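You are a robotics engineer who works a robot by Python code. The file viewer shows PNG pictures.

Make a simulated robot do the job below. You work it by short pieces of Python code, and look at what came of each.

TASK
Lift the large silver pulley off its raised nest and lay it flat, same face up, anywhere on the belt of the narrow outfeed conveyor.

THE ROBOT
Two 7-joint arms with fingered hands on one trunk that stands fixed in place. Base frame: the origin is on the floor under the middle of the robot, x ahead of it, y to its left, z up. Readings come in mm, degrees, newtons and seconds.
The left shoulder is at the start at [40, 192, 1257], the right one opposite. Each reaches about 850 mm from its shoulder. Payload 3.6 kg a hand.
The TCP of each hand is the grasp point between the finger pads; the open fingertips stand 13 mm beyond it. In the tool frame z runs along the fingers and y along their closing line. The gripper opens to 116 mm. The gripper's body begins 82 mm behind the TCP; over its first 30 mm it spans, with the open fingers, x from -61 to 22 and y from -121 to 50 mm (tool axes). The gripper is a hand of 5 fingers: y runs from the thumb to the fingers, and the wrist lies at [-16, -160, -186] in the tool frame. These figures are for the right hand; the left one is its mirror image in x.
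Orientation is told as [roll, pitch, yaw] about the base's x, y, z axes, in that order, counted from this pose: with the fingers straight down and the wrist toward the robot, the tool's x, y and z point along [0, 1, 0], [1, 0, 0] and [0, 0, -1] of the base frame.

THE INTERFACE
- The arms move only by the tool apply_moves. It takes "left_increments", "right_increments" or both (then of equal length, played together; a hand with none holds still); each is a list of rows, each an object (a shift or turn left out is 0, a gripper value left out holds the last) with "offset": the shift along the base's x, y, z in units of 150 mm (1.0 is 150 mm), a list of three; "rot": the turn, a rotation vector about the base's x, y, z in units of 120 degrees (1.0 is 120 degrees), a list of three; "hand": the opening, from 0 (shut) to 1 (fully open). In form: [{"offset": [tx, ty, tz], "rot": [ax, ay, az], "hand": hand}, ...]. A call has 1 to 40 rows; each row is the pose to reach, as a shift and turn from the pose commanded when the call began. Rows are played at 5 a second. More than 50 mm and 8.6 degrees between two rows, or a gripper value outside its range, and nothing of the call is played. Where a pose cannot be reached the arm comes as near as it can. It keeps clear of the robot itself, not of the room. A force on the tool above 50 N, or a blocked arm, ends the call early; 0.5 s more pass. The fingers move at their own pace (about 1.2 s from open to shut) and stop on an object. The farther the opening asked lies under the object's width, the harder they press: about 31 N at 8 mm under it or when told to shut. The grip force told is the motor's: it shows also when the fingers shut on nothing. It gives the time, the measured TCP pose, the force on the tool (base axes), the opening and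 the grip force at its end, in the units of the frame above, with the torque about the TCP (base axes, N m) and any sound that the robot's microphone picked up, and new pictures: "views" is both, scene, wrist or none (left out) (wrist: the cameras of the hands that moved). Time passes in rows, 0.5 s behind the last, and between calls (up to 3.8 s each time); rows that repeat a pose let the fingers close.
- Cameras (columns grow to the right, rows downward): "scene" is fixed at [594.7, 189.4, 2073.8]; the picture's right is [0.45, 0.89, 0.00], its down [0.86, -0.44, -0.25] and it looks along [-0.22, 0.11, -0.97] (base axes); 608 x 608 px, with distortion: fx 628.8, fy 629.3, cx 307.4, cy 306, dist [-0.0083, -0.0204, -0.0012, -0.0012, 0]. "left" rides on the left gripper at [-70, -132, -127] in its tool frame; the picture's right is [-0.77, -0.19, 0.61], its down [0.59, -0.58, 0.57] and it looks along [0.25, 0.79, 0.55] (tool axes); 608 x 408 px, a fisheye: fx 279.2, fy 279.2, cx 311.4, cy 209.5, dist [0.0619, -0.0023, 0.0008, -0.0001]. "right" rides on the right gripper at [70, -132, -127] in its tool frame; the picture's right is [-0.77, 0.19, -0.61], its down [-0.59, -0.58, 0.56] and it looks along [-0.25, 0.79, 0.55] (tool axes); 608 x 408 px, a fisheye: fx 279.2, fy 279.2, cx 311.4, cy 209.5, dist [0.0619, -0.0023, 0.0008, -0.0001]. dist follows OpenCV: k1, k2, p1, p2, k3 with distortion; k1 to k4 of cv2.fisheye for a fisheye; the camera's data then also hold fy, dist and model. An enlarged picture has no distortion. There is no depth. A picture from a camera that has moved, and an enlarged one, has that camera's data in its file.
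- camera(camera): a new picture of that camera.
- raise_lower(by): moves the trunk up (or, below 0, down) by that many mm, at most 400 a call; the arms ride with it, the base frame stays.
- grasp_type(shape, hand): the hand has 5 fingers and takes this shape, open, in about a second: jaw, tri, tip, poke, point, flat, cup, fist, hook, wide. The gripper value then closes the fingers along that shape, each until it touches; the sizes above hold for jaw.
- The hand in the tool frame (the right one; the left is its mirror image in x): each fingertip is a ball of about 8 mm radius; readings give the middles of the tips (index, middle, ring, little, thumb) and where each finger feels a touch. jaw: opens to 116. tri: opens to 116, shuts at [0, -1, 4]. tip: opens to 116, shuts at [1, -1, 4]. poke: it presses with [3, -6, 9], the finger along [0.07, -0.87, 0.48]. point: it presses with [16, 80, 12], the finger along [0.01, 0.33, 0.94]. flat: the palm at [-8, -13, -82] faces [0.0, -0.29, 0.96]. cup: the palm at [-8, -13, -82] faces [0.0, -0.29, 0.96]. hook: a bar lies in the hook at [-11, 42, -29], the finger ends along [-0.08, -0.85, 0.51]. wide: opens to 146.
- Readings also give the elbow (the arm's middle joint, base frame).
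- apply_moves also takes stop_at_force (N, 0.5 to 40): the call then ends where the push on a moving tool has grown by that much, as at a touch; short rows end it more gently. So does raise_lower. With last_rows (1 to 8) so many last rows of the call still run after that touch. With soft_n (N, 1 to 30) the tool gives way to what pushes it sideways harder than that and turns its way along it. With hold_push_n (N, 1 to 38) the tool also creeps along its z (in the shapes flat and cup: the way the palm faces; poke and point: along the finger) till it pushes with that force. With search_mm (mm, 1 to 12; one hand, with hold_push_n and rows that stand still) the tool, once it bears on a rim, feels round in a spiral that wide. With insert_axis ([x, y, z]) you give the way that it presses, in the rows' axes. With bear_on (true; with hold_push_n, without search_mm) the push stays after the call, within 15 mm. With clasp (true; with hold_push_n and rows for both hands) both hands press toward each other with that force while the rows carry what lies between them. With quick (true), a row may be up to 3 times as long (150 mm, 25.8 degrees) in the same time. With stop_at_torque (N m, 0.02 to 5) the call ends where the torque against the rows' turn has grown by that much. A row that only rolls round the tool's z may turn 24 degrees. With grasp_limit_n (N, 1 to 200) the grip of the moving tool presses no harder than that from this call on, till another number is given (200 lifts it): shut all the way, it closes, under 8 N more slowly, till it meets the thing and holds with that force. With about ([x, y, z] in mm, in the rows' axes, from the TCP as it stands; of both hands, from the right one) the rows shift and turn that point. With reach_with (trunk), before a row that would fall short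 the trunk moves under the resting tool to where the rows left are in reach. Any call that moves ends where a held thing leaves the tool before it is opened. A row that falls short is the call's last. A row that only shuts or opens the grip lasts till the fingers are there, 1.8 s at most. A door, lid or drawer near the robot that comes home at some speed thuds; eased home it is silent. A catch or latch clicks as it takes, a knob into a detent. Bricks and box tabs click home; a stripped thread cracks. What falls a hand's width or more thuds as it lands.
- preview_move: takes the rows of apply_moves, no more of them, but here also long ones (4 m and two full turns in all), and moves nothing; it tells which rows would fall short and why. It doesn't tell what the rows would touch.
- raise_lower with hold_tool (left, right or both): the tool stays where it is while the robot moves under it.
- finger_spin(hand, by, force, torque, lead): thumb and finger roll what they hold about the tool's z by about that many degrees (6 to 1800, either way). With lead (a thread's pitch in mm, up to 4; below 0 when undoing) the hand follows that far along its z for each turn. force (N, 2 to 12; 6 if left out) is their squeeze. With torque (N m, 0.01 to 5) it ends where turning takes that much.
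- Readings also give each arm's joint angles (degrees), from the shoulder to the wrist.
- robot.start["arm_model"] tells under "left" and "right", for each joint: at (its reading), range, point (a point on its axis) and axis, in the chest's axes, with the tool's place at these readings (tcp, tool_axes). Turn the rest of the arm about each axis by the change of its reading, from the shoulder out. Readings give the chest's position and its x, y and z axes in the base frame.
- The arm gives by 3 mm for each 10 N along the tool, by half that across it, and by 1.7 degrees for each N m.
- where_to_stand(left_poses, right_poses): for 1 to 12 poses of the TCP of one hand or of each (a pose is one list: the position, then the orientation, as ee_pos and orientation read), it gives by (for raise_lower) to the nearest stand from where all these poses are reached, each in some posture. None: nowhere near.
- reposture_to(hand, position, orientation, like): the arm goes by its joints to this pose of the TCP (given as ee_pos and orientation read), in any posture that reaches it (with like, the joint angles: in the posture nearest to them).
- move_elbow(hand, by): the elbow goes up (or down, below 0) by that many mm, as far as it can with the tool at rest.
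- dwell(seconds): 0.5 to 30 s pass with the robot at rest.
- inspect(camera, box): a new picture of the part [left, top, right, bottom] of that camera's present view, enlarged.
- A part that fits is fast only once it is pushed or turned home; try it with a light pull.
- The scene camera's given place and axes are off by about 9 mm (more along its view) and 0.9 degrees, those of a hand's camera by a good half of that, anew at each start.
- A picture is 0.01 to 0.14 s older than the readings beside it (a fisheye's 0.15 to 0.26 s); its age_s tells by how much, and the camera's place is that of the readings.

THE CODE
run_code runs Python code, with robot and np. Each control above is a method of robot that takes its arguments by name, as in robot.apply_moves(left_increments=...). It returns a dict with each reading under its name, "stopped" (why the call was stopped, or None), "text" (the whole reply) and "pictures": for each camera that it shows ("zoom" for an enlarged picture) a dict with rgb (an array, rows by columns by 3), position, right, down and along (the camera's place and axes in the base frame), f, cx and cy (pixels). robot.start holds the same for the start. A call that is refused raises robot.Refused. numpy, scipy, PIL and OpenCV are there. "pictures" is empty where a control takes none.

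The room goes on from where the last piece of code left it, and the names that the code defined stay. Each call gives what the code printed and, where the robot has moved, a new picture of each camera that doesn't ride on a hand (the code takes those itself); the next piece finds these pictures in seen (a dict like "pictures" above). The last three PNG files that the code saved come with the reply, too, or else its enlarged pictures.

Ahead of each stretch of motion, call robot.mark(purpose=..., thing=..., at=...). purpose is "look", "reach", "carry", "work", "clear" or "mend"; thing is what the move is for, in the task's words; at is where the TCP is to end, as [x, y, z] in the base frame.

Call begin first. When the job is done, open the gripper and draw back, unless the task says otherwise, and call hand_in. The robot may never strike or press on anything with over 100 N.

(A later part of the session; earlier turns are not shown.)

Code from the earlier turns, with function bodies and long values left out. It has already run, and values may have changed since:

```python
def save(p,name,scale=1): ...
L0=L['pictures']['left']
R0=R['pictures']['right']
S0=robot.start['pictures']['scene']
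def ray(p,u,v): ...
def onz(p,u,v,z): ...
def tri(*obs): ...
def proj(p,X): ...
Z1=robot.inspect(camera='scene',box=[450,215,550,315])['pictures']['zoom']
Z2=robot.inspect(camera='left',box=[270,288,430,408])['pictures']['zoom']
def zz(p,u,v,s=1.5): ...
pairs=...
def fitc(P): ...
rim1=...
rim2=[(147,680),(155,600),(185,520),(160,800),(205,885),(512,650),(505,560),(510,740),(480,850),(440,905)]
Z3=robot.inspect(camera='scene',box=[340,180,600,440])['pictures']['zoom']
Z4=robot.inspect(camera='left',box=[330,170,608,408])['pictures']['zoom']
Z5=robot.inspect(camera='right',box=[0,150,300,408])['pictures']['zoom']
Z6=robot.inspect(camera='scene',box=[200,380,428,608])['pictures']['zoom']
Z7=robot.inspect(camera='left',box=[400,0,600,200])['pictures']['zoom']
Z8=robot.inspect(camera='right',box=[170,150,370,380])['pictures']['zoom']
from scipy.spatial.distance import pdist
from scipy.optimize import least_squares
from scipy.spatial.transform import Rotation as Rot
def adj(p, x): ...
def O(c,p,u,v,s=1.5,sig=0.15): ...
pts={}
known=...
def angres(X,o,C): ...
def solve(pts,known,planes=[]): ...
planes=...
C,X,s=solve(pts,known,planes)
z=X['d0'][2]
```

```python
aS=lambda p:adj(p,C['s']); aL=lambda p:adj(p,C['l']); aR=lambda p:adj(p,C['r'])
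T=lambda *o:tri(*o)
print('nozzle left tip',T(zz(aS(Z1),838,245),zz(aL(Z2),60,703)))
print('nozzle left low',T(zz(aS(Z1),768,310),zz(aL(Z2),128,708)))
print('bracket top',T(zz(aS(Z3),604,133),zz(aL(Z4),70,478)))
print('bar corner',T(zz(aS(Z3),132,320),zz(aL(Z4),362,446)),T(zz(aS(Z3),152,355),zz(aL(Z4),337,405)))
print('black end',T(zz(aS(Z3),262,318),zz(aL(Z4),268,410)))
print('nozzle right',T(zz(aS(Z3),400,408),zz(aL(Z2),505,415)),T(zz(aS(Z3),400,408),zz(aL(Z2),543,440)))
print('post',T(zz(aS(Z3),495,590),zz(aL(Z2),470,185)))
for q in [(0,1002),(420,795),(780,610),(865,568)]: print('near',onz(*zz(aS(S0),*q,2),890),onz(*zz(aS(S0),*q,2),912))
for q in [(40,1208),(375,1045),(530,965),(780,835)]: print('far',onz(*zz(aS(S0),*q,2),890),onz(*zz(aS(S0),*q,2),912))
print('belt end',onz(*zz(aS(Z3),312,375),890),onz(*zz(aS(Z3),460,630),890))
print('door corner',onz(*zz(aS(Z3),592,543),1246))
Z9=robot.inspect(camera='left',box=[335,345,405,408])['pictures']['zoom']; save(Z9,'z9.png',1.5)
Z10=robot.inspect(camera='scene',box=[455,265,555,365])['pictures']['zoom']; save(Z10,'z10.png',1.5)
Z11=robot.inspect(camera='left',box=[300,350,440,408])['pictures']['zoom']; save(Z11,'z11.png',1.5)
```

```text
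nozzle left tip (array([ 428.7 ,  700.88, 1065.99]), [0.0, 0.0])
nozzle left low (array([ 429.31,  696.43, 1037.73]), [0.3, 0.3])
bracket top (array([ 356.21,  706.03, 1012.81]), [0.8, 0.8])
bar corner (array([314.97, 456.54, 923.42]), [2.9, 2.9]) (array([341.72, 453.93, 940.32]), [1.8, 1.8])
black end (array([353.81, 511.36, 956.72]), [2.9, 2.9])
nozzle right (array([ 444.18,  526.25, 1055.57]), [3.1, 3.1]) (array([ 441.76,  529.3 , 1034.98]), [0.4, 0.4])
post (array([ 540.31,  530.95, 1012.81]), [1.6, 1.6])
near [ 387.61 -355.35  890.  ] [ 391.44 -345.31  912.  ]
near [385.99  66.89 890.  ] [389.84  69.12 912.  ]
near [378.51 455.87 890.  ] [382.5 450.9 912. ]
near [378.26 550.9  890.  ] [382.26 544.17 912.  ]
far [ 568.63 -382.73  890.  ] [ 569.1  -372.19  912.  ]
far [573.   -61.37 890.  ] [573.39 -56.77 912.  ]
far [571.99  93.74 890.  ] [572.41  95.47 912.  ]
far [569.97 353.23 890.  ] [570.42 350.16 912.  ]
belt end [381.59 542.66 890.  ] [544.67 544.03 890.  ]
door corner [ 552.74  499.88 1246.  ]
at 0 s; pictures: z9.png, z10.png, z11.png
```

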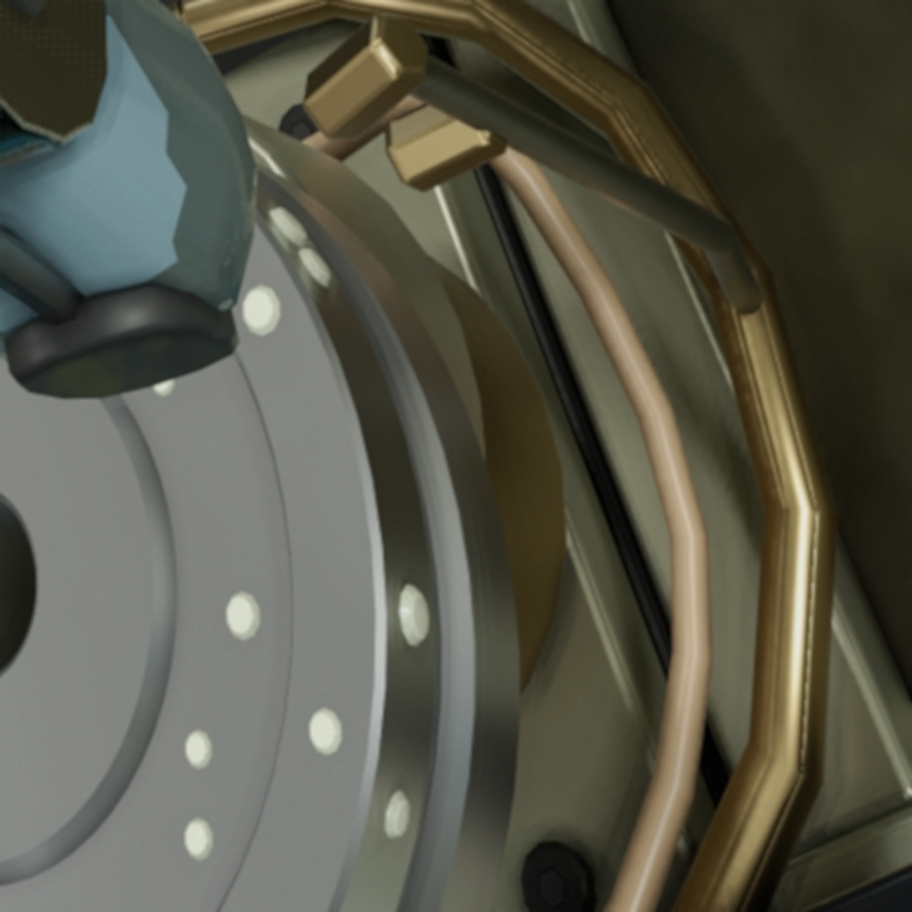

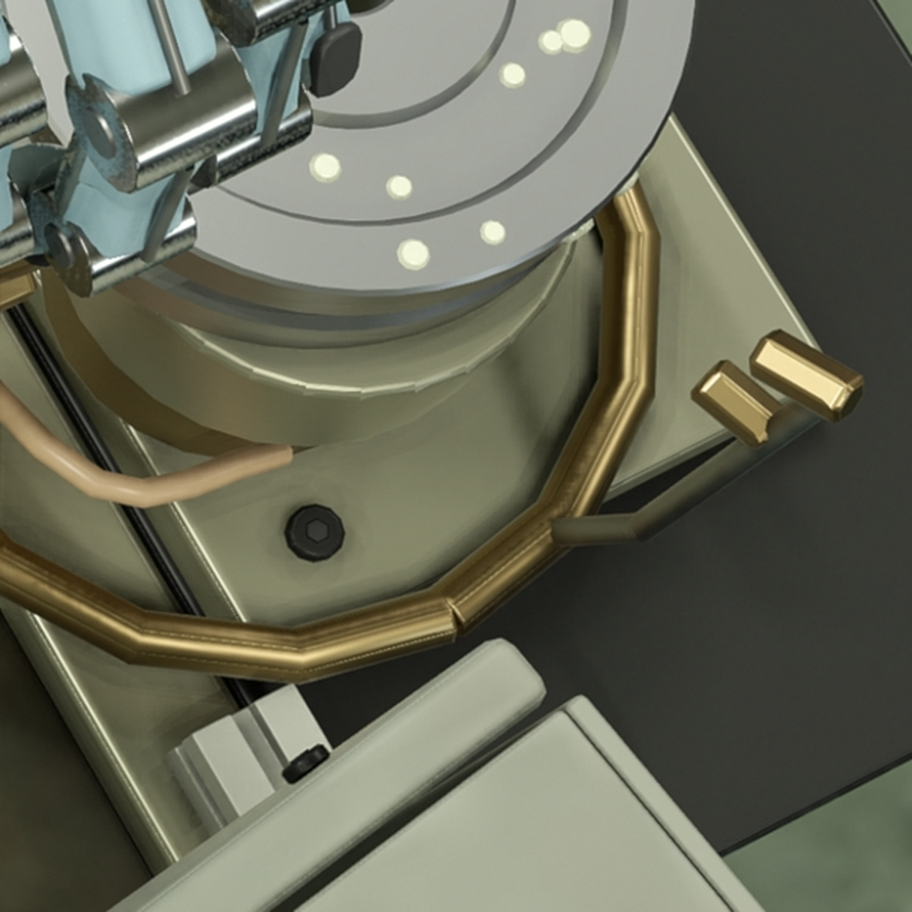

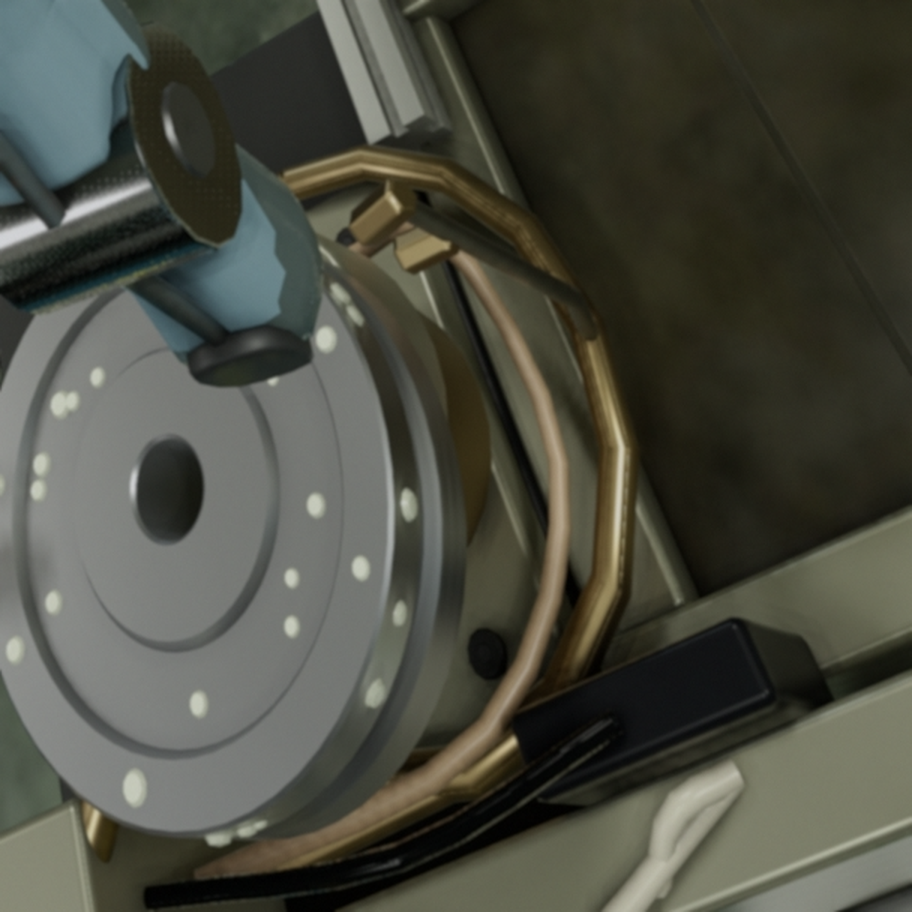

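```python
pc=np.array([416.2,617.6])
def oncyl(p,u,v,r,c=pc):
    o,d=ray(p,u,v);w=o[:2]-c;a=d[:2]@d[:2];b=2*w@d[:2];cc=w@w-r*r;t=(-b-np.sqrt(b*b-4*a*cc))/(2*a);return o+t*d
for u in (375,385,441,474,520): print(u,oncyl(*zz(aL(Z9),u,680),66.3))
for v in (291,297,316,330,347): print(v,oncyl(*zz(aS(Z10),340,v),66.3))
print('nozzle front',onz(*zz(aS(Z10),770,345),1063),onz(*zz(aS(Z10),850,395),1067),onz(*zz(aS(Z10),712,378),1037))
print('nozzle left',onz(*zz(aS(Z1),795,278),1063),onz(*zz(aS(Z1),872,212),1067),onz(*zz(aS(Z1),742,328),1037))
print('nozzle right',onz(*zz(aL(Z9),320,112),1063),onz(*zz(aL(Z9),405,45),1067),onz(*zz(aL(Z9),402,162),1037))
print('bracket',[onz(*zz(aS(Z1),*q),1013) for q in [(462,12),(535,120),(692,48)]])
print('hub',fitc([onz(*zz(aS(Z1),*q),1046) for q in [(385,253),(480,280),(545,350),(558,420),(530,500),(470,552),(400,567)]])[:2])
print('bore',fitc([onz(*zz(aS(Z1),*q),1046) for q in [(410,357),(440,372),(455,410),(442,450),(405,469)]])[:2])
for yaw in (-30,0,30,45,60,90):
    r=robot.where_to_stand(left_poses=[[416,618,1030,0,0,yaw],[416,618,1130,0,0,yaw],[475,330,905,0,0,0]])
    print(yaw,r['text'])
```

```text
375 [ 383.79  559.76 1045.93]
385 [ 384.05  559.62 1043.28]
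441 [ 385.59  558.79 1027.95]
474 [ 386.55  558.3  1018.49]
520 [ 387.96  557.62 1004.7 ]
291 [ 472.73  582.95 1046.62]
297 [ 473.27  583.86 1042.69]
316 [ 474.99  586.94 1029.64]
330 [ 476.22  589.43 1019.36]
347 [ 477.68  592.78 1005.96]
nozzle front [ 518.73  641.83 1063.  ] [ 533.59  648.06 1067.  ] [ 517.43  640.35 1037.  ]
nozzle left [ 430.26  691.68 1063.  ] [ 426.12  709.47 1067.  ] [ 430.23  690.16 1037.  ]
nozzle right [ 440.97  534.07 1063.  ] [ 441.52  516.86 1067.  ] [ 440.82  535.21 1037.  ]
bracket [array([ 344.33,  686.96, 1013.  ]), array([ 370.67,  688.05, 1013.  ]), array([ 371.46,  723.81, 1013.  ])]
hub (array([415.61, 618.27]), np.float64(31.462134557253414))
bore (array([416.44, 618.37]), np.float64(11.600844325245765))
-30 by: None
0 by: 0.0
30 by: 0.0
45 by: 0.0
60 by: 0.0
90 by: 0.0
at 0 s; pictures: scene
```

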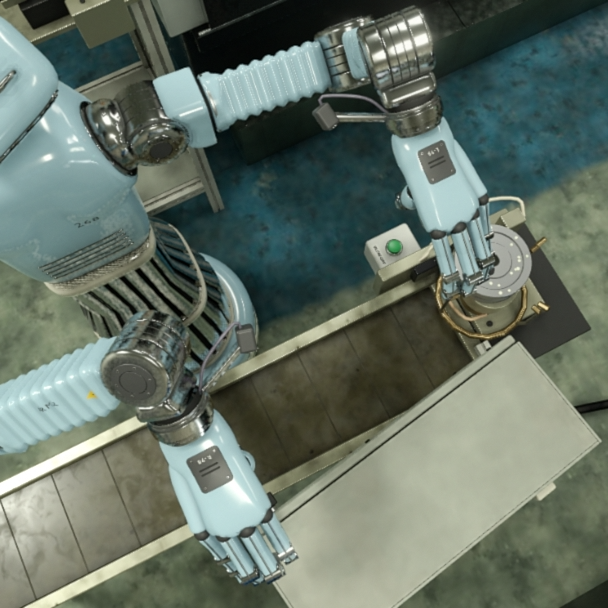

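```python
def ony(p,u,v,y):
    o,d=ray(p,u,v); return o+d*(y-o[1])/d[1]
for n,q in [('tip',(475,462)),('in1',(449,465)),('in2',(440,440)),('in3',(415,400)),('out',(510,378)),('mcp',(425,350)),('thenar',(345,300)),('idx',(261,522))]:
    P=ony(*zz(aL(Z7),*q),111.5);print(n,P[0]-588.2,1318.1-P[2])
robot.mark(purpose='reach',thing='large silver pulley',at=[416,618,1030])
r=robot.grasp_type(shape='wide',hand='left');print(r['text'])
L1=robot.camera(camera='left')['pictures']['left'];save(L1,'l1.png',2)
Z12=robot.inspect(camera='scene',box=[380,150,560,330])['pictures']['zoom']; save(Z12,'z12.png',1.5)
```

```text
tip -66.47613889306035 5.376052295722957
in1 -54.594753489706136 3.7703619071005505
in2 -50.52577284102824 -7.766924823324189
in3 -39.17493156077683 -27.16506803790662
out -79.45060893200446 -21.71389790297235
mcp -44.7889737429864 -43.66410584145001
thenar -7.662030826512023 -75.9930181569639
idx 81.29664903282242 8.31356153329989
clock: 0.9
left_ee_pos: [402.4, 441.1, 1318.3]
left_orientation: [-0.1, 0.0, 0.0]
left_ft_force: [0.5, 1.2, 0.2]
left_ft_torque: [-0.03, 0.01, -0.01]
left_grip_width: 144.4
left_finger_force: 0.0
left_shape: wide
left_fingertips: [[-9.0, 80.1, -5.3], [10.1, 81.0, -4.7], [27.9, 81.2, -10.6], [44.7, 74.2, -28.2], [0.5, -79.9, -4.2]]
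left_joint angles: [12.7, 88.0, 45.3, 104.1, 87.5, -97.4, 15.2]
left_elbow: [77.3, 504.1, 1272.7]
right_ee_pos: [588.3, 111.4, 1317.7]
right_orientation: [-0.1, 0.1, 0.0]
right_ft_force: [-0.1, 0.0, 0.3]
right_ft_torque: [0.03, -0.04, -0.03]
right_grip_width: 116.0
right_finger_force: 0.1
right_shape: jaw
right_fingertips: [[8.7, 66.1, 4.4], [-10.5, 65.9, 5.3], [-28.4, 66.5, -0.1], [-42.9, 65.8, -19.8], [0.0, -67.1, 3.7]]
right_joint angles: [107.8, 21.8, -50.5, 73.5, 51.6, -99.9, 63.9]
right_elbow: [355.5, -153.5, 1375.9]
trunk travel left (down, up): [-450.0, 312.0]
chest position: [15.8, 0.7, 1258.3]
chest axes: [[0.9987, 0.0, -0.0512], [0.0, 1.0, -0.0006], [0.0512, 0.0006, 0.9987]]
at 1 s; pictures: scene, l1.png, z12.png
```

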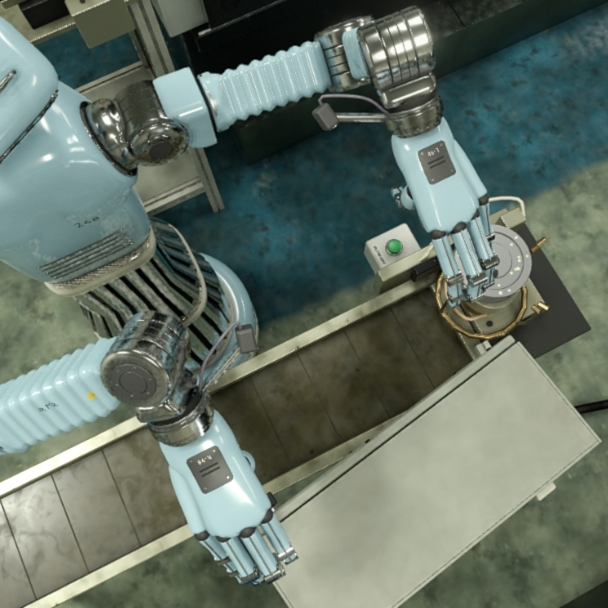

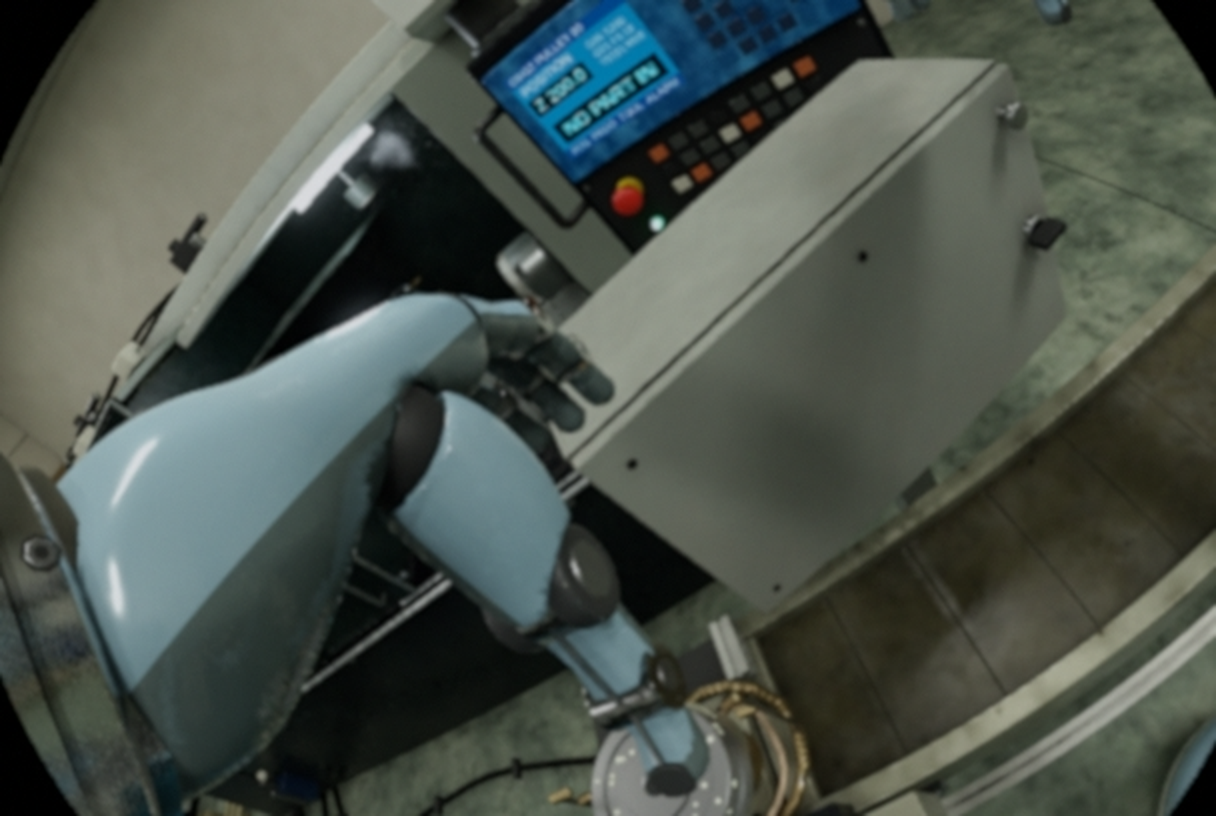

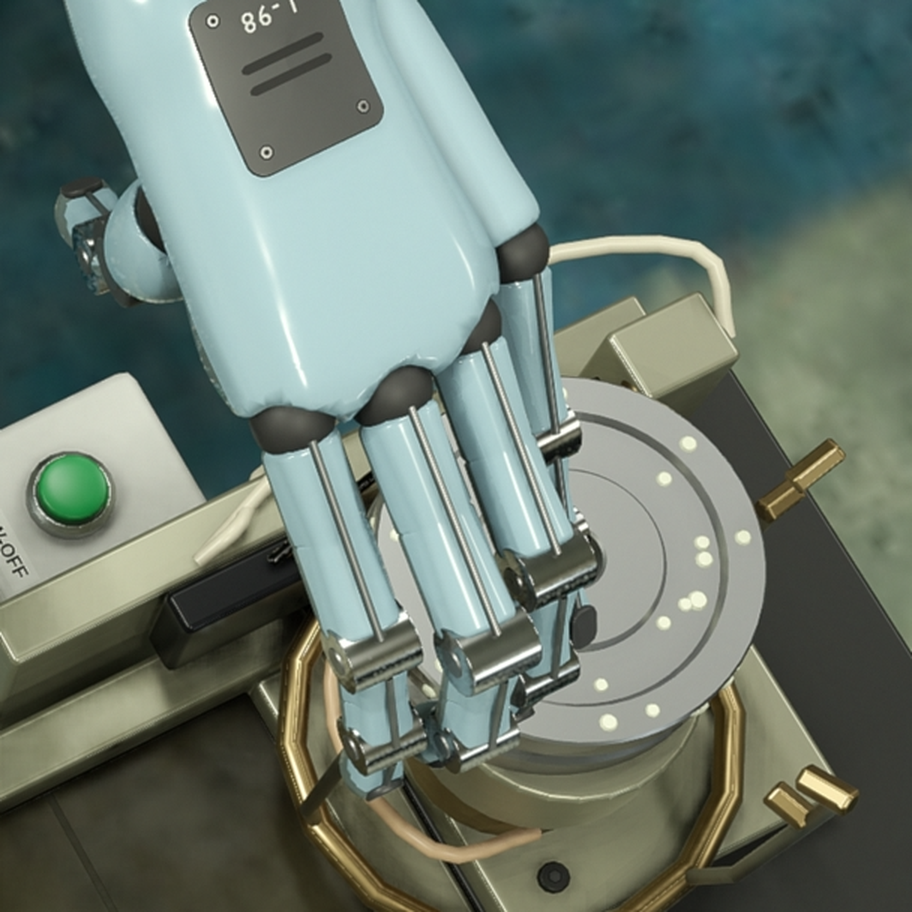

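```python
def rtool(P): return np.array([P[1]-111.5,P[0]-588.2,1318.1-P[2]])
for n,a,b in [('IP',(450,428),(568,616)),('MCP',(402,366),(688,434)),('nail',(497,457),(533,752))]:
    P,e=tri(zz(aL(Z7),*a),zz(aR(Z8),*b));print(n,rtool(P),e)
Z13=robot.inspect(camera='left',box=[200,130,330,260])['pictures']['zoom']; save(Z13,'z13.png',1.5)
Z14=robot.inspect(camera='left',box=[240,250,400,408])['pictures']['zoom']; save(Z14,'z14.png',1.5)
R_0=np.array([[0,1,0],[1,0,0],[0,0,-1]],float).T
def Rm(o): return Rot.from_euler('xyz',o,degrees=True).as_matrix()@R_0
state=r
def rows_for(st,poses,hand='left',cmd=None):
    p0=np.array(st[hand+'_ee_pos']) if cmd is None else np.array(cmd[0]);o0=st[hand+'_orientation'] if cmd is None else cmd[1]
    Ra=Rot.from_euler('xyz',o0,degrees=True);out=[]
    for ps in poses:
        d={'offset':((np.array(ps[0])-p0)/150).tolist(),'rot':(np.degrees((Rot.from_euler('xyz',ps[1],degrees=True)*Ra.inv()).as_rotvec())/120).tolist()}
        if len(ps)>2 and ps[2] is not None:d['hand']=float(ps[2])
        out.append(d)
    return out
for yaw in (20,25,30):
    print(robot.preview_move(left_increments=rows_for(state,[([410,615,1150],[0,0,yaw]),([410,615,1025],[0,0,yaw]),([410,615,1140],[0,0,yaw]),([420,400,1120],[0,0,yaw]),([470,300,960],[0,0,yaw]),([470,300,910],[0,0,yaw])]))['text'])
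```

```text
IP [  7.81 -61.75 -14.52] [0.9, 0.9]
MCP [ 14.54 -48.84 -46.62] [0.4, 0.4]
nail [ -4.63 -70.31   8.29] [0.9, 0.9]
every row is in reach
left fingertips at the last pose, as now bent (base frame): [[548.0, 318.0, 915.0], [542.0, 336.0, 915.0], [536.0, 353.0, 921.0], [524.0, 366.0, 939.0], [394.0, 272.0, 914.0]]
every row is in reach
left fingertips at the last pose, as now bent (base frame): [[546.0, 325.0, 915.0], [539.0, 343.0, 915.0], [531.0, 359.0, 921.0], [518.0, 370.0, 939.0], [397.0, 266.0, 914.0]]
every row is in reach
left fingertips at the last pose, as now bent (base frame): [[543.0, 332.0, 915.0], [535.0, 349.0, 915.0], [526.0, 364.0, 921.0], [511.0, 374.0, 939.0], [400.0, 259.0, 914.0]]
at 1 s; pictures: scene, z13.png, z14.png
```

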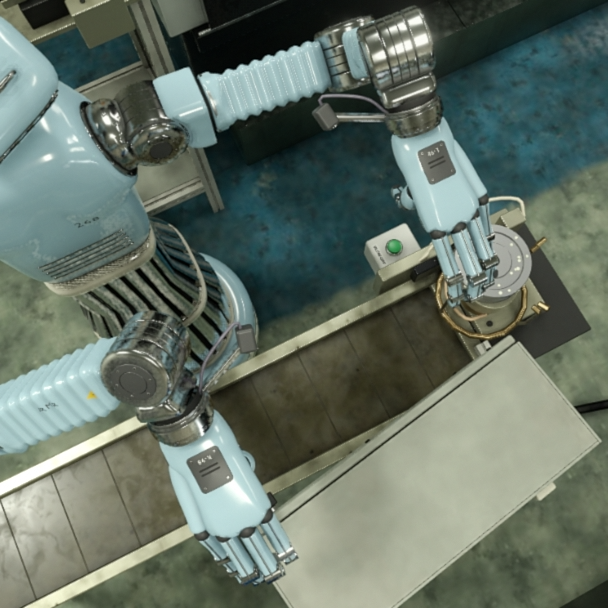

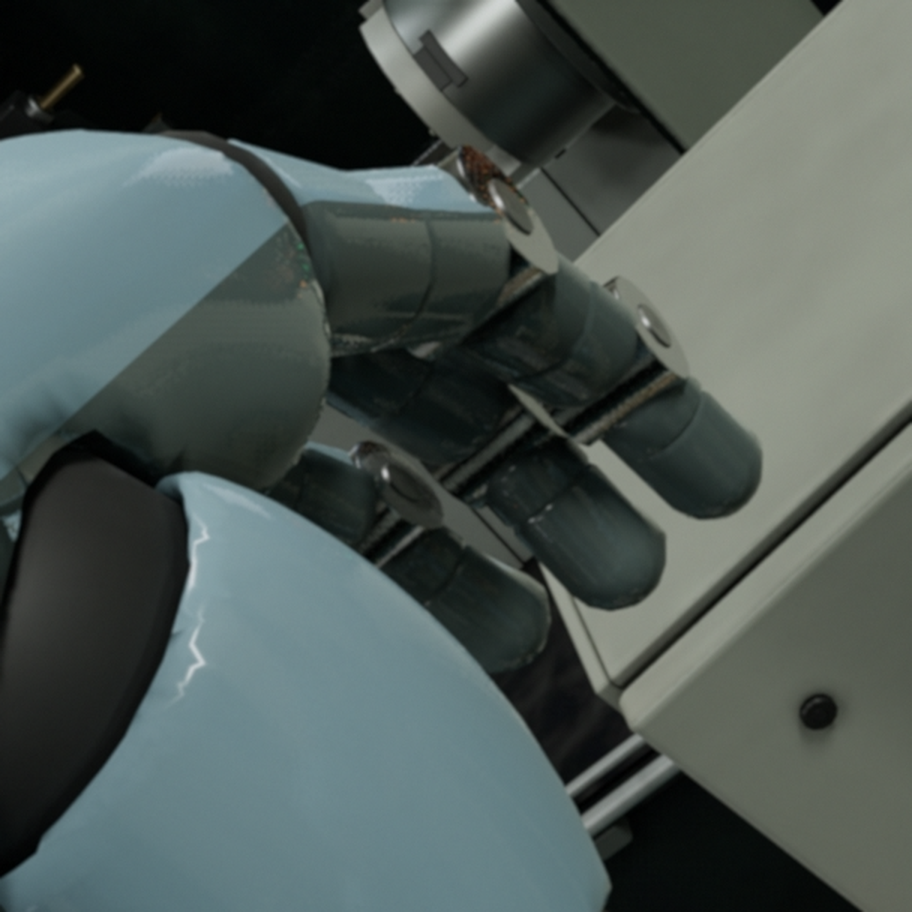

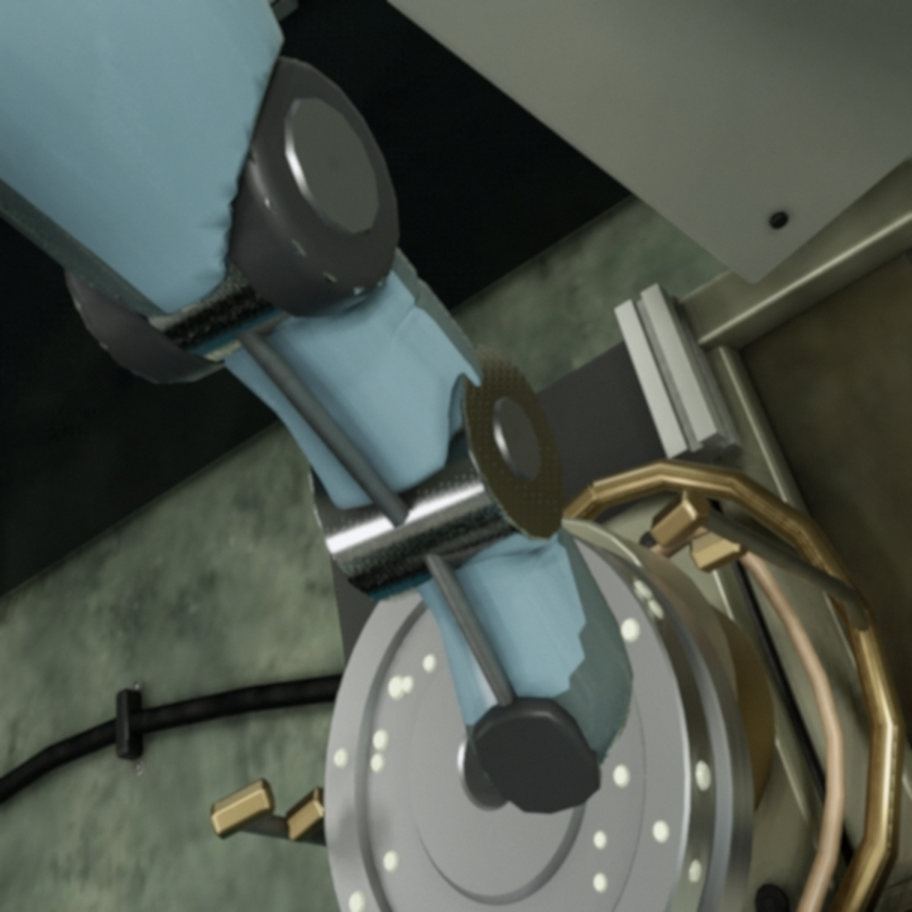

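```python
from scipy.spatial.transform import Slerp
def brief(r,h='left'):
    print('t',r['clock'],'stopped',r['stopped'])
    for k in ('ee_pos','orientation','ft_force','ft_torque','grip_width','finger_force','fingertips','joint angles','elbow'): print(' ',k,r[h+'_'+k])
    for l in r['text'].split('\n'):
        if not l.startswith(('left_','right_','clock','chest','trunk')) or 'touch' in l: print('  >',l)
def ease(n): 
    t=np.arange(1,n+1)/n; return t*t*(3-2*t)
def line(p0,o0,p1,o1,n,h0=None,h1=None):
    sl=Slerp([0,1],Rot.from_euler('xyz',[o0,o1],degrees=True))
    return [(np.array(p0)+(np.array(p1)-np.array(p0))*s,sl(s).as_euler('xyz',degrees=True),None if h1 is None else h0+(h1-h0)*s) for s in ease(n)]
ori=[0,10,45]
goal=np.array([444,646,1125.])
print(robot.preview_move(left_increments=rows_for(state,[(goal,ori),([444,646,1028],ori),([444,646,1125],ori),([450,420,1120],ori),([500,300,960],ori),([500,300,914],ori)]))['text'])
robot.mark(purpose='reach',thing='large silver pulley',at=goal.tolist())
state=robot.grasp_type(shape='tri',hand='left');brief(state)
state=robot.apply_moves(left_increments=rows_for(state,line(state['left_ee_pos'],state['left_orientation'],goal,ori,11,1.0,0.56)),views='none');brief(state)
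st2=state
L2=robot.camera(camera='left')['pictures']['left'];save(L2,'l2.png',2)
```

```text
every row is in reach
left fingertips at the last pose, as now bent (base frame): [[562.0, 349.0, 905.0], [549.0, 363.0, 905.0], [537.0, 377.0, 910.0], [523.0, 385.0, 929.0], [444.0, 244.0, 932.0]]
t 1.8 stopped None
  ee_pos [402.3, 441.1, 1318.2]
  orientation [-0.1, 0.1, 0.0]
  ft_force [-0.5, 0.7, -0.1]
  ft_torque [-0.05, -0.02, -0.01]
  grip_width 106.6
  finger_force 0.0
  fingertips [[-10.0, 66.4, 4.6], [10.0, 65.9, 3.8], [26.2, -25.9, -47.4], [38.2, -29.2, -52.0], [-0.1, -67.2, 4.3]]
  joint angles [12.6, 88.0, 45.4, 104.2, 87.5, -97.4, 15.2]
  elbow [77.3, 504.1, 1272.7]
t 5.2 stopped None
  ee_pos [444.3, 645.3, 1125.7]
  orientation [-0.1, 10.0, 44.8]
  ft_force [0.7, -0.3, 1.0]
  ft_torque [0.0, 0.02, 0.0]
  grip_width 65.2
  finger_force 0.0
  fingertips [[-8.8, 41.2, 4.4], [8.7, 40.5, 4.4], [25.9, -26.0, -51.6], [36.9, -28.8, -60.2], [0.0, -40.8, 4.2]]
  joint angles [10.3, 80.2, 20.7, 82.8, 54.3, -83.9, 32.3]
  elbow [88.4, 499.4, 1216.0]
  > left joints allow a turn about the tool's z of: [60.0, -80.0]
at 5 s; pictures: scene, l2.png
```

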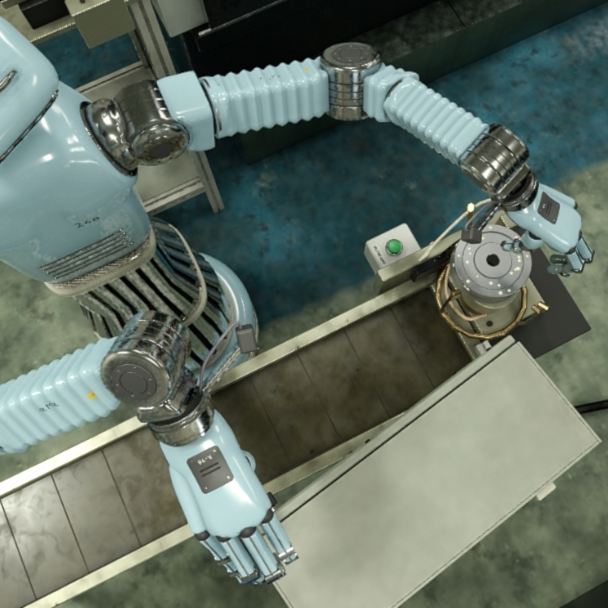

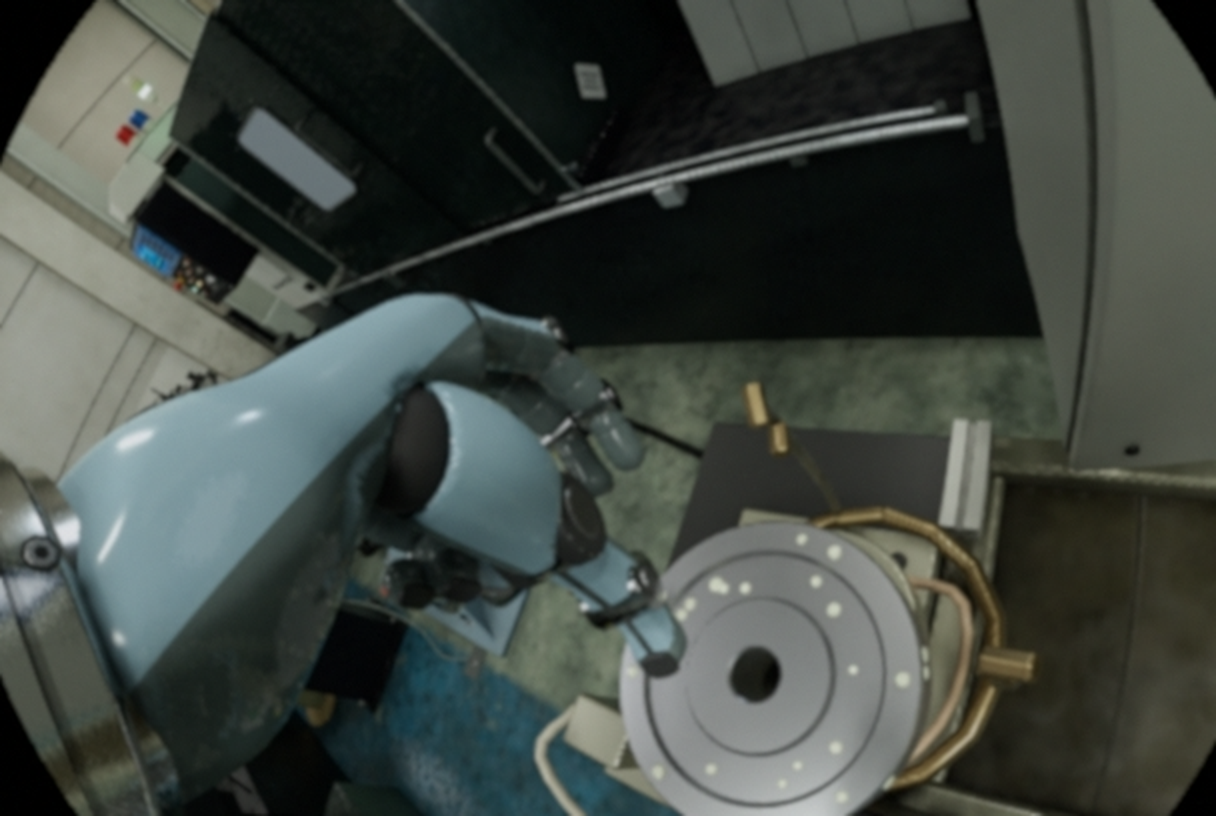

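```python
Z15=robot.inspect(camera='left',box=[300,250,470,408])['pictures']['zoom']; save(Z15,'z15.png',1.5)
Z16=robot.inspect(camera='scene',box=[445,212,545,312])['pictures']['zoom']; save(Z16,'z16.png',1.5)
Z17=robot.inspect(camera='left',box=[240,170,410,360])['pictures']['zoom']; save(Z17,'z17.png',1.5)
```

```text
at 5 s; pictures: z15.png, z16.png, z17.png
```

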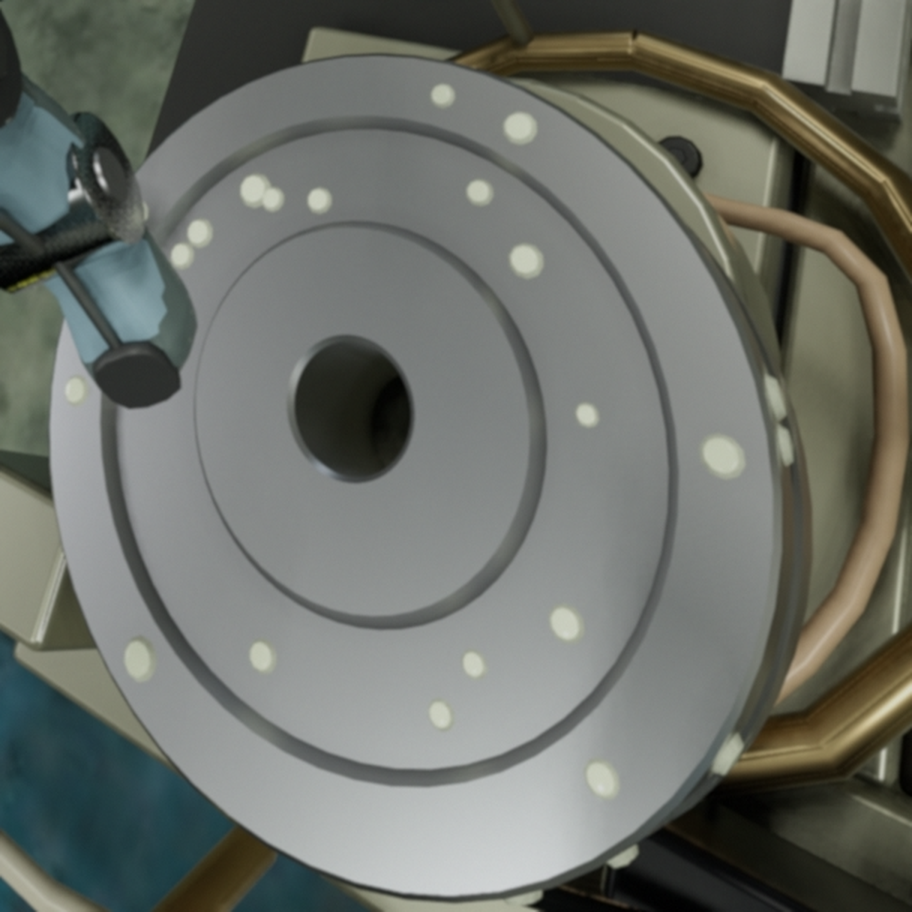

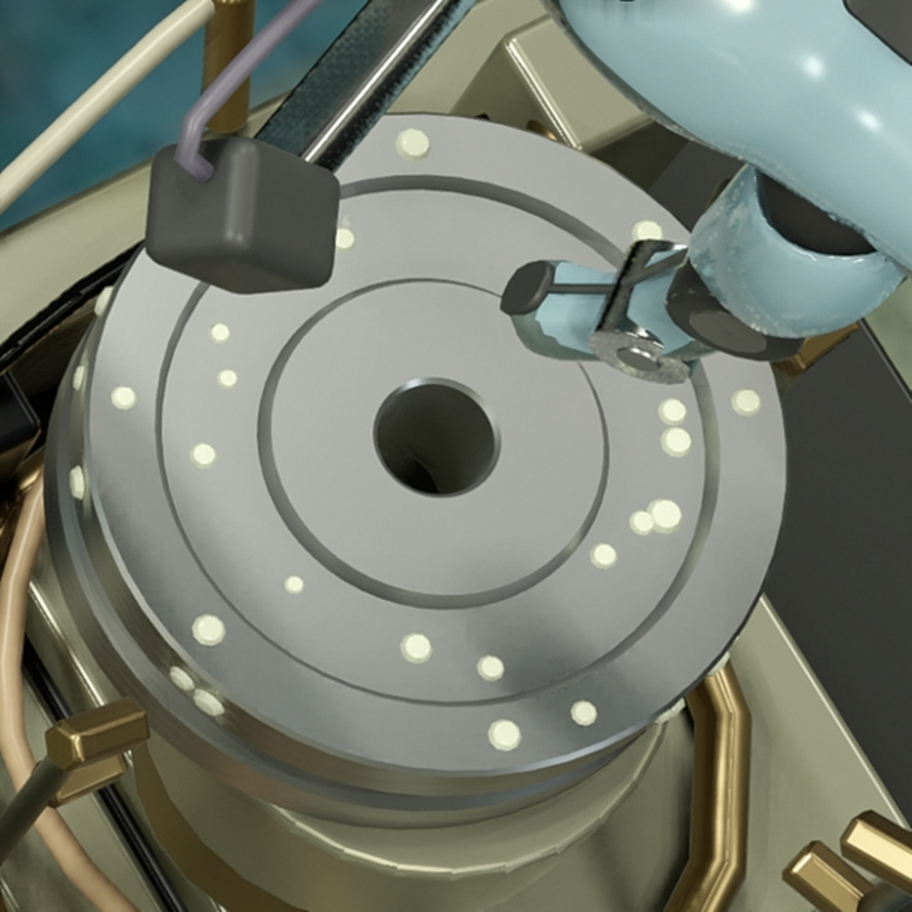

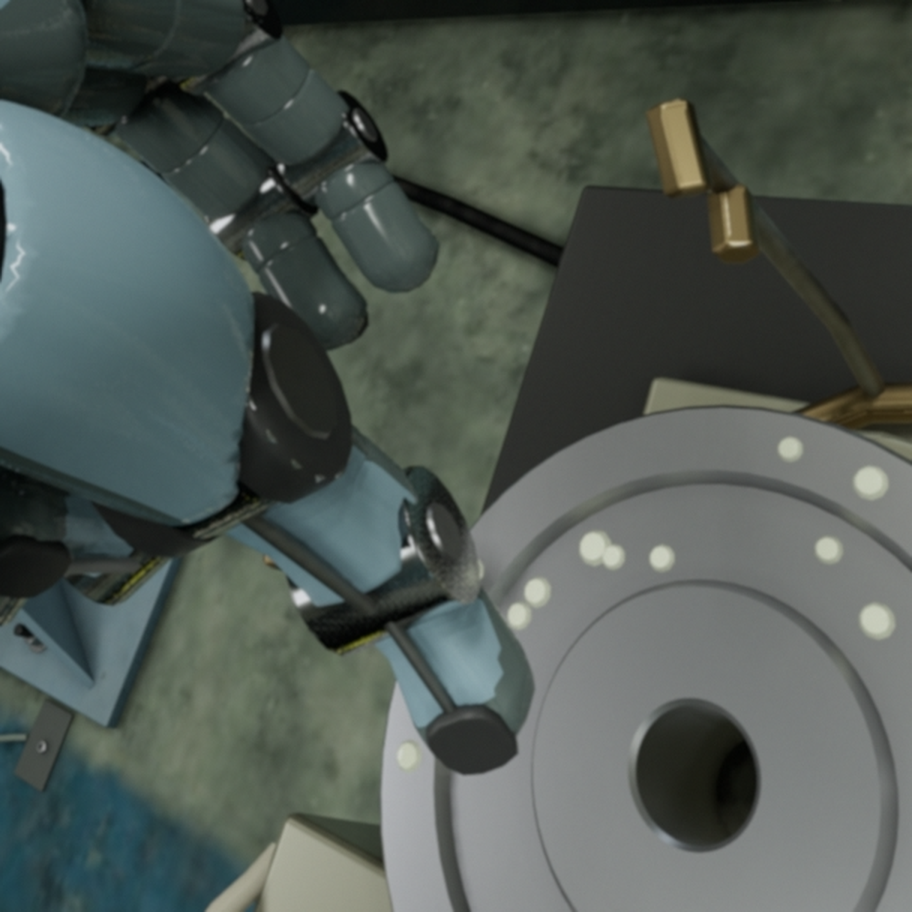

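```python
st1=r
def t2b(st,p,h='left'): return np.array(st[h+'_ee_pos'])+Rm(st[h+'_orientation'])@np.array(p,float)
def b2t(st,P,h='left'): return Rm(st[h+'_orientation']).T@(np.array(P)-np.array(st[h+'_ee_pos']))
# correction is in the camera's own axes, the same for every zoom as they share axes
print(Z15['right'],L2['right'],Z15['position'])
pts2={k:list(v) for k,v in pts.items()}
pts2['d8']=[O('s',Z16,413,144,sig=.03),O('l',Z15,139,660,sig=.1),O('l',Z11,134,788,sig=.06)]
for n,q in dict(d0=(76,390),d3=(181,255),d4=(199,233),d5=(255,190),d6=(273,199),d7=(319,200)).items(): pts2[n].append(O('l',Z15,*q,sig=.1))
for n,a,b,c in [('e1',(583,713),(442,96),None),('e2',(504,734),(520,128),None),('e3',(490,667),(479,192),None),('e4',(416,648),(526,261),None),('e5',(293,584),(587,414),None),('e6',(208,630),(723,456),(455,522)),('e7',(203,454),(566,624),(446,670)),('e8',(228,378),(473,664),(425,735)),('e9',(220,332),(440,715),(425,778)),('e10',(123,397),(602,779),(486,727)),('e11',(344,238),(262,657),(342,847))]:
    pts2[n]=[O('s',Z16,*a,sig=.03),O('l',Z15,*b,sig=.1)]+([O('l',Z2,*c,sig=.06)] if c else [])
pts2['C'].append(O('l',L2,1132,450,2,sig=.2))
ft=st2['left_fingertips'];f1=st1['left_fingertips']
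known2=known[:3]+[(t2b(st2,ft[0]),O('l',Z17,398,250,sig=.2)),(t2b(st2,ft[1]),O('l',Z17,328,305,sig=.2)),(t2b(st1,f1[0]),O('l',Z13,710,465,sig=.2)),(t2b(st1,f1[1]),O('l',Z13,610,552,sig=.2))]
planes2=[(['d1','d3','d4','d5','d6','d7','e3','e4','e5','e7','e8','e9','e11'],.4),(['d0','d2','d8','e1','e2','e6','e10'],.4)]+planes[2:]
C,X,s=solve(pts2,known2,planes2)
print(C,s.cost)
for n in X: print(n,X[n],[round(float(np.linalg.norm(angres(X[n],o,C))),1) for o in pts2[n]])
print([round(float(np.linalg.norm(angres(P,o,C))),1) for P,o in known2])
zt=np.mean([X[n][2] for n in planes2[1][0]])-0.3
print('top',zt)
rimL=[(50,450),(80,265),(200,110),(380,55),(560,115),(700,270),(770,500),(745,700),(640,835),(470,892),(300,860),(140,725)]
rimS=[(90,420),(110,310),(400,113),(600,162),(770,360),(786,480),(735,635),(600,750),(450,769),(280,725),(140,600)]
print('rim',fitc([onz(*zz(aL(Z15),*q),zt) for q in rimL]),fitc([onz(*zz(aS(Z16),*q),zt) for q in rimS]))
boreL=[(288,400),(305,355),(345,335),(390,355),(414,410),(398,462),(358,483),(310,457)]
boreS=[(374,435),(392,394),(435,377),(480,393),(501,437),(482,480),(440,497),(394,480)]
for z in (zt,zt+1): print('bore',fitc([onz(*zz(aL(Z15),*q),z) for q in boreL])[:2],fitc([onz(*zz(aS(Z16),*q),z) for q in boreS])[:2])
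for n,a,b in [('IP',(640,357),(445,530)),('nail',(528,288),(472,740)),('MCP',(715,328),(300,375))]:
    P,e=tri(zz(aS(Z16),*a),zz(aL(Z17),*b));print(n,b2t(st2,P),e)
print('thumb tip px',proj(aS(Z16),t2b(st2,ft[4]))*1.5,proj(aL(Z17),t2b(st2,ft[4]))*1.5)
print('front nozzle',tri(zz(aS(Z10),805,372),zz(aL(Z17),678,147)),tri(zz(aS(Z10),735,400),zz(aL(Z17),732,225)))
```

```text
[ 0.34 -0.75 -0.57] [ 0.34 -0.75 -0.57] [ 415.7  519.  1272. ]
{'s': array([-0.97, -2.06,  0.45,  0.4 , -1.02, -0.24]), 'l': array([-3.09, -5.56,  1.38, -0.1 ,  0.16,  0.05]), 'r': array([ 1.37, -1.47, -9.24, -0.03, -0.08, -0.18])} 14.157967434475424
d0 [ 394.85  669.36 1057.6 ] [0.2, 0.1, 0.3]
d1 [ 401.45  656.95 1054.79] [0.0, 0.0]
d2 [ 432.07  668.41 1057.66] [0.2, 0.3]
d3 [ 426.9   656.29 1054.79] [0.2, 0.1, 0.2]
d4 [ 432.19  653.81 1054.81] [0.3, 0.2, 0.1]
d5 [ 443.78  644.26 1054.79] [0.2, 0.3, 0.4]
d6 [ 443.03  639.81 1054.79] [0.1, 0.4, 0.4]
d7 [ 445.46  629.89 1054.83] [0.3, 0.5, 0.2]
d8 [ 359.2   639.22 1057.64] [0.2, 0.1, 0.2]
A [ 583.75  266.81 1218.6 ] [0.7, 0.7, 0.3]
B [ 550.43  475.02 1218.96] [0.9, 1.4]
C [549.29 473.67 998.05] [0.3, 0.2, 0.3, 0.2]
doorTR [ 616.64   76.88 1251.99] [0.8, 0.3]
knob [ 596.53   99.08 1224.31] [0.3, 0.1]
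doorBR [618.19  76.37 977.75] [0.1, 0.1]
backR [ 789.9   101.74 1252.87] [0.8, 0.3]
backL [ 718.14  531.18 1252.59] [0.1, 0.2]
b1 [553.84 196.33 908.44] [0.4, 0.4]
b2 [458.68 339.11 908.44] [0.1, 0.1]
b3 [424.   182.42 908.44] [0.3, 0.4]
rail [374.44 257.08 927.03] [0.4, 0.2, 0.2]
rail2 [586.83 256.99 927.04] [0.2, 0.2]
button [268.12 522.97 884.14] [0.5, 0.7]
e1 [ 470.27  609.66 1057.61] [0.3, 0.2]
e2 [ 467.32  594.41 1057.62] [0.1, 0.0]
e3 [ 454.69  600.01 1054.79] [0.1, 0.1]
e4 [ 445.18  589.63 1054.77] [0.3, 0.2]
e5 [ 424.41  575.71 1054.79] [0.2, 0.2]
e6 [ 425.35  556.03 1057.63] [0.3, 0.2, 0.3]
e7 [ 394.65  573.47 1054.8 ] [0.1, 0.1, 0.1]
e8 [ 383.58  585.27 1054.74] [0.2, 0.2, 0.4]
e9 [ 374.97  588.52 1054.77] [0.2, 0.2, 0.3]
e10 [ 378.56  564.9  1057.6 ] [0.3, 0.2, 0.4]
e11 [ 369.18  618.66 1054.79] [0.6, 0.2, 0.3]
[1.0, 1.8, 0.4, 0.6, 0.8, 0.5, 1.4]
top 1057.3231182038485
rim (array([411.61, 613.4 ]), np.float64(64.94120888088106), array([-0.38,  0.16,  0.31,  0.29, -0.22, -0.79, -0.26,  0.95,  0.56,
       -0.5 , -0.3 ,  0.15])) (array([412.07, 613.22]), np.float64(65.06100406569223), array([-0.31, -0.16,  0.23,  0.09,  0.02, -0.35, -0.18,  0.86, -0.59,
       -0.1 ,  0.49]))
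bore (array([411.96, 613.07]), np.float64(11.73833269817194)) (array([411.85, 613.33]), np.float64(11.852090781512633))
bore (array([412.  , 612.65]), np.float64(11.684494666540845)) (array([412.03, 612.91]), np.float64(11.840431760958337))
IP [-12.43 -34.46 -14.94] [0.0, 0.0]
nail [  0.14 -50.68   1.62] [0.2, 0.2]
MCP [-20.48 -38.27 -52.88] [0.2, 0.2]
thumb tip px [[572.55 311.82]] [[466.39 674.23]]
front nozzle (array([ 520.64,  636.81, 1079.79]), [0.0, 0.0]) (array([ 517.31,  635.78, 1050.6 ]), [0.1, 0.1])
at 5 s; pictures: none, as the robot has not moved
```

```python
st0=robot.start
def ontoolx(st,p,u,v,x):
    o,d=ray(p,u,v);o=b2t(st,o);d=Rm(st['left_orientation']).T@d;return o+d*(x-o[0])/d[0]
for n,a,b in [('IP',(450,428),(568,616)),('MCP',(402,366),(688,434)),('nail',(497,457),(533,752))]:
    P,e=tri(zz(aL(Z7),*a),zz(aR(Z8),*b));print('right',n,rtool(P),e)
for x in (-12.4,-10):
  print('IP',x,ontoolx(st0,*zz(aL(Z2),335,335),x),ontoolx(st1,*zz(aL(Z14),517,438),x),ontoolx(st2,*zz(aL(Z17),445,530),x))
print('MCP',ontoolx(st0,*zz(aL(Z2),147,57),-19),ontoolx(st1,*zz(aL(Z14),333,165),-19),ontoolx(st2,*zz(aL(Z17),300,375),-19))
print('nail',ontoolx(st0,*zz(aL(Z2),388,542),0),ontoolx(st1,*zz(aL(Z14),537,757),0),ontoolx(st2,*zz(aL(Z17),472,740),0))
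print('wide idx PIP,DIP',ontoolx(st1,*zz(aL(Z13),512,207),-18),ontoolx(st1,*zz(aL(Z13),653,322),-18))
print('tri idx DIP',ontoolx(st2,*zz(aL(Z17),364,127),-18))
print('nozzle left',tri(zz(aS(Z1),838,245),zz(aL(Z2),60,703)),tri(zz(aS(Z1),768,310),zz(aL(Z2),128,708)))
print('left ends',onz(*zz(aS(Z1),795,278),1075),onz(*zz(aS(Z1),872,212),1081),onz(*zz(aS(Z1),742,328),1050))
print('front ends',onz(*zz(aS(Z10),770,345),1075),onz(*zz(aS(Z10),850,395),1081),onz(*zz(aS(Z10),712,378),1050))
print('right',tri(zz(aS(Z16),98,728),zz(aL(Z9),362,78)),onz(*zz(aS(Z16),140,718),1075))
print('bracket top',tri(zz(aS(Z3),604,133),zz(aL(Z4),70,478),zz(aL(L2),597,728,2)))
print('tube fitting',tri(zz(aS(seen['scene']),471,207,1),zz(aL(Z4),139,547)))
pc=np.array([412,613.2])
for u in (375,385,441,474,520): print(u,oncyl(*zz(aL(Z9),u,680),65,pc))
for v in (291,297,316,330,347): print(v,oncyl(*zz(aS(Z10),340,v),65,pc))
```

```text
right IP [ 11.4  -66.66 -20.51] [0.2, 0.2]
right MCP [ 17.64 -53.45 -51.7 ] [0.3, 0.3]
right nail [ -0.64 -75.27   1.68] [0.2, 0.2]
IP -12.4 [-12.4  -67.17 -21.79] [-12.4  -66.18 -20.69] [-12.4  -34.36 -14.82]
IP -10 [-10.   -64.65 -17.27] [-10.   -63.62 -16.13] [-10.   -30.47 -10.07]
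MCP [-19.   -55.56 -54.48] [-19.   -54.4  -53.45] [-19.   -35.96 -50.96]
nail [  0.   -75.8    1.21] [  0.   -86.78  -9.49] [  0.   -51.05   1.01]
wide idx PIP,DIP [-18.    69.94 -54.58] [-18.    77.66 -28.04]
tri idx DIP [-18.    55.3  -12.72]
nozzle left (array([ 424.79,  694.15, 1078.19]), [0.1, 0.1]) (array([ 425.24,  689.72, 1050.54]), [0.1, 0.1])
left ends [ 426.18  685.37 1075.  ] [ 422.5   701.81 1081.  ] [ 426.11  683.58 1050.  ]
front ends [ 513.17  636.04 1075.  ] [ 527.95  641.17 1081.  ] [ 511.8   634.34 1050.  ]
right (array([ 436.24,  520.95, 1079.45]), [0.1, 0.1]) [ 437.3   530.25 1075.  ]
bracket top (array([ 354.05,  700.91, 1023.97]), [1.4, 0.9, 1.6])
tube fitting (array([ 297.98,  649.25, 1009.18]), [0.5, 0.5])
375 [ 381.05  556.04 1057.46]
385 [ 381.3   555.9  1054.85]
441 [ 382.77  555.14 1039.69]
474 [ 383.68  554.69 1030.33]
520 [ 385.02  554.06 1016.7 ]
291 [ 467.45  579.29 1056.35]
297 [ 467.98  580.16 1052.52]
316 [ 469.62  583.12 1039.84]
330 [ 470.8   585.51 1029.87]
347 [ 472.2   588.69 1016.91]
at 5 s; pictures: none, as the robot has not moved
```

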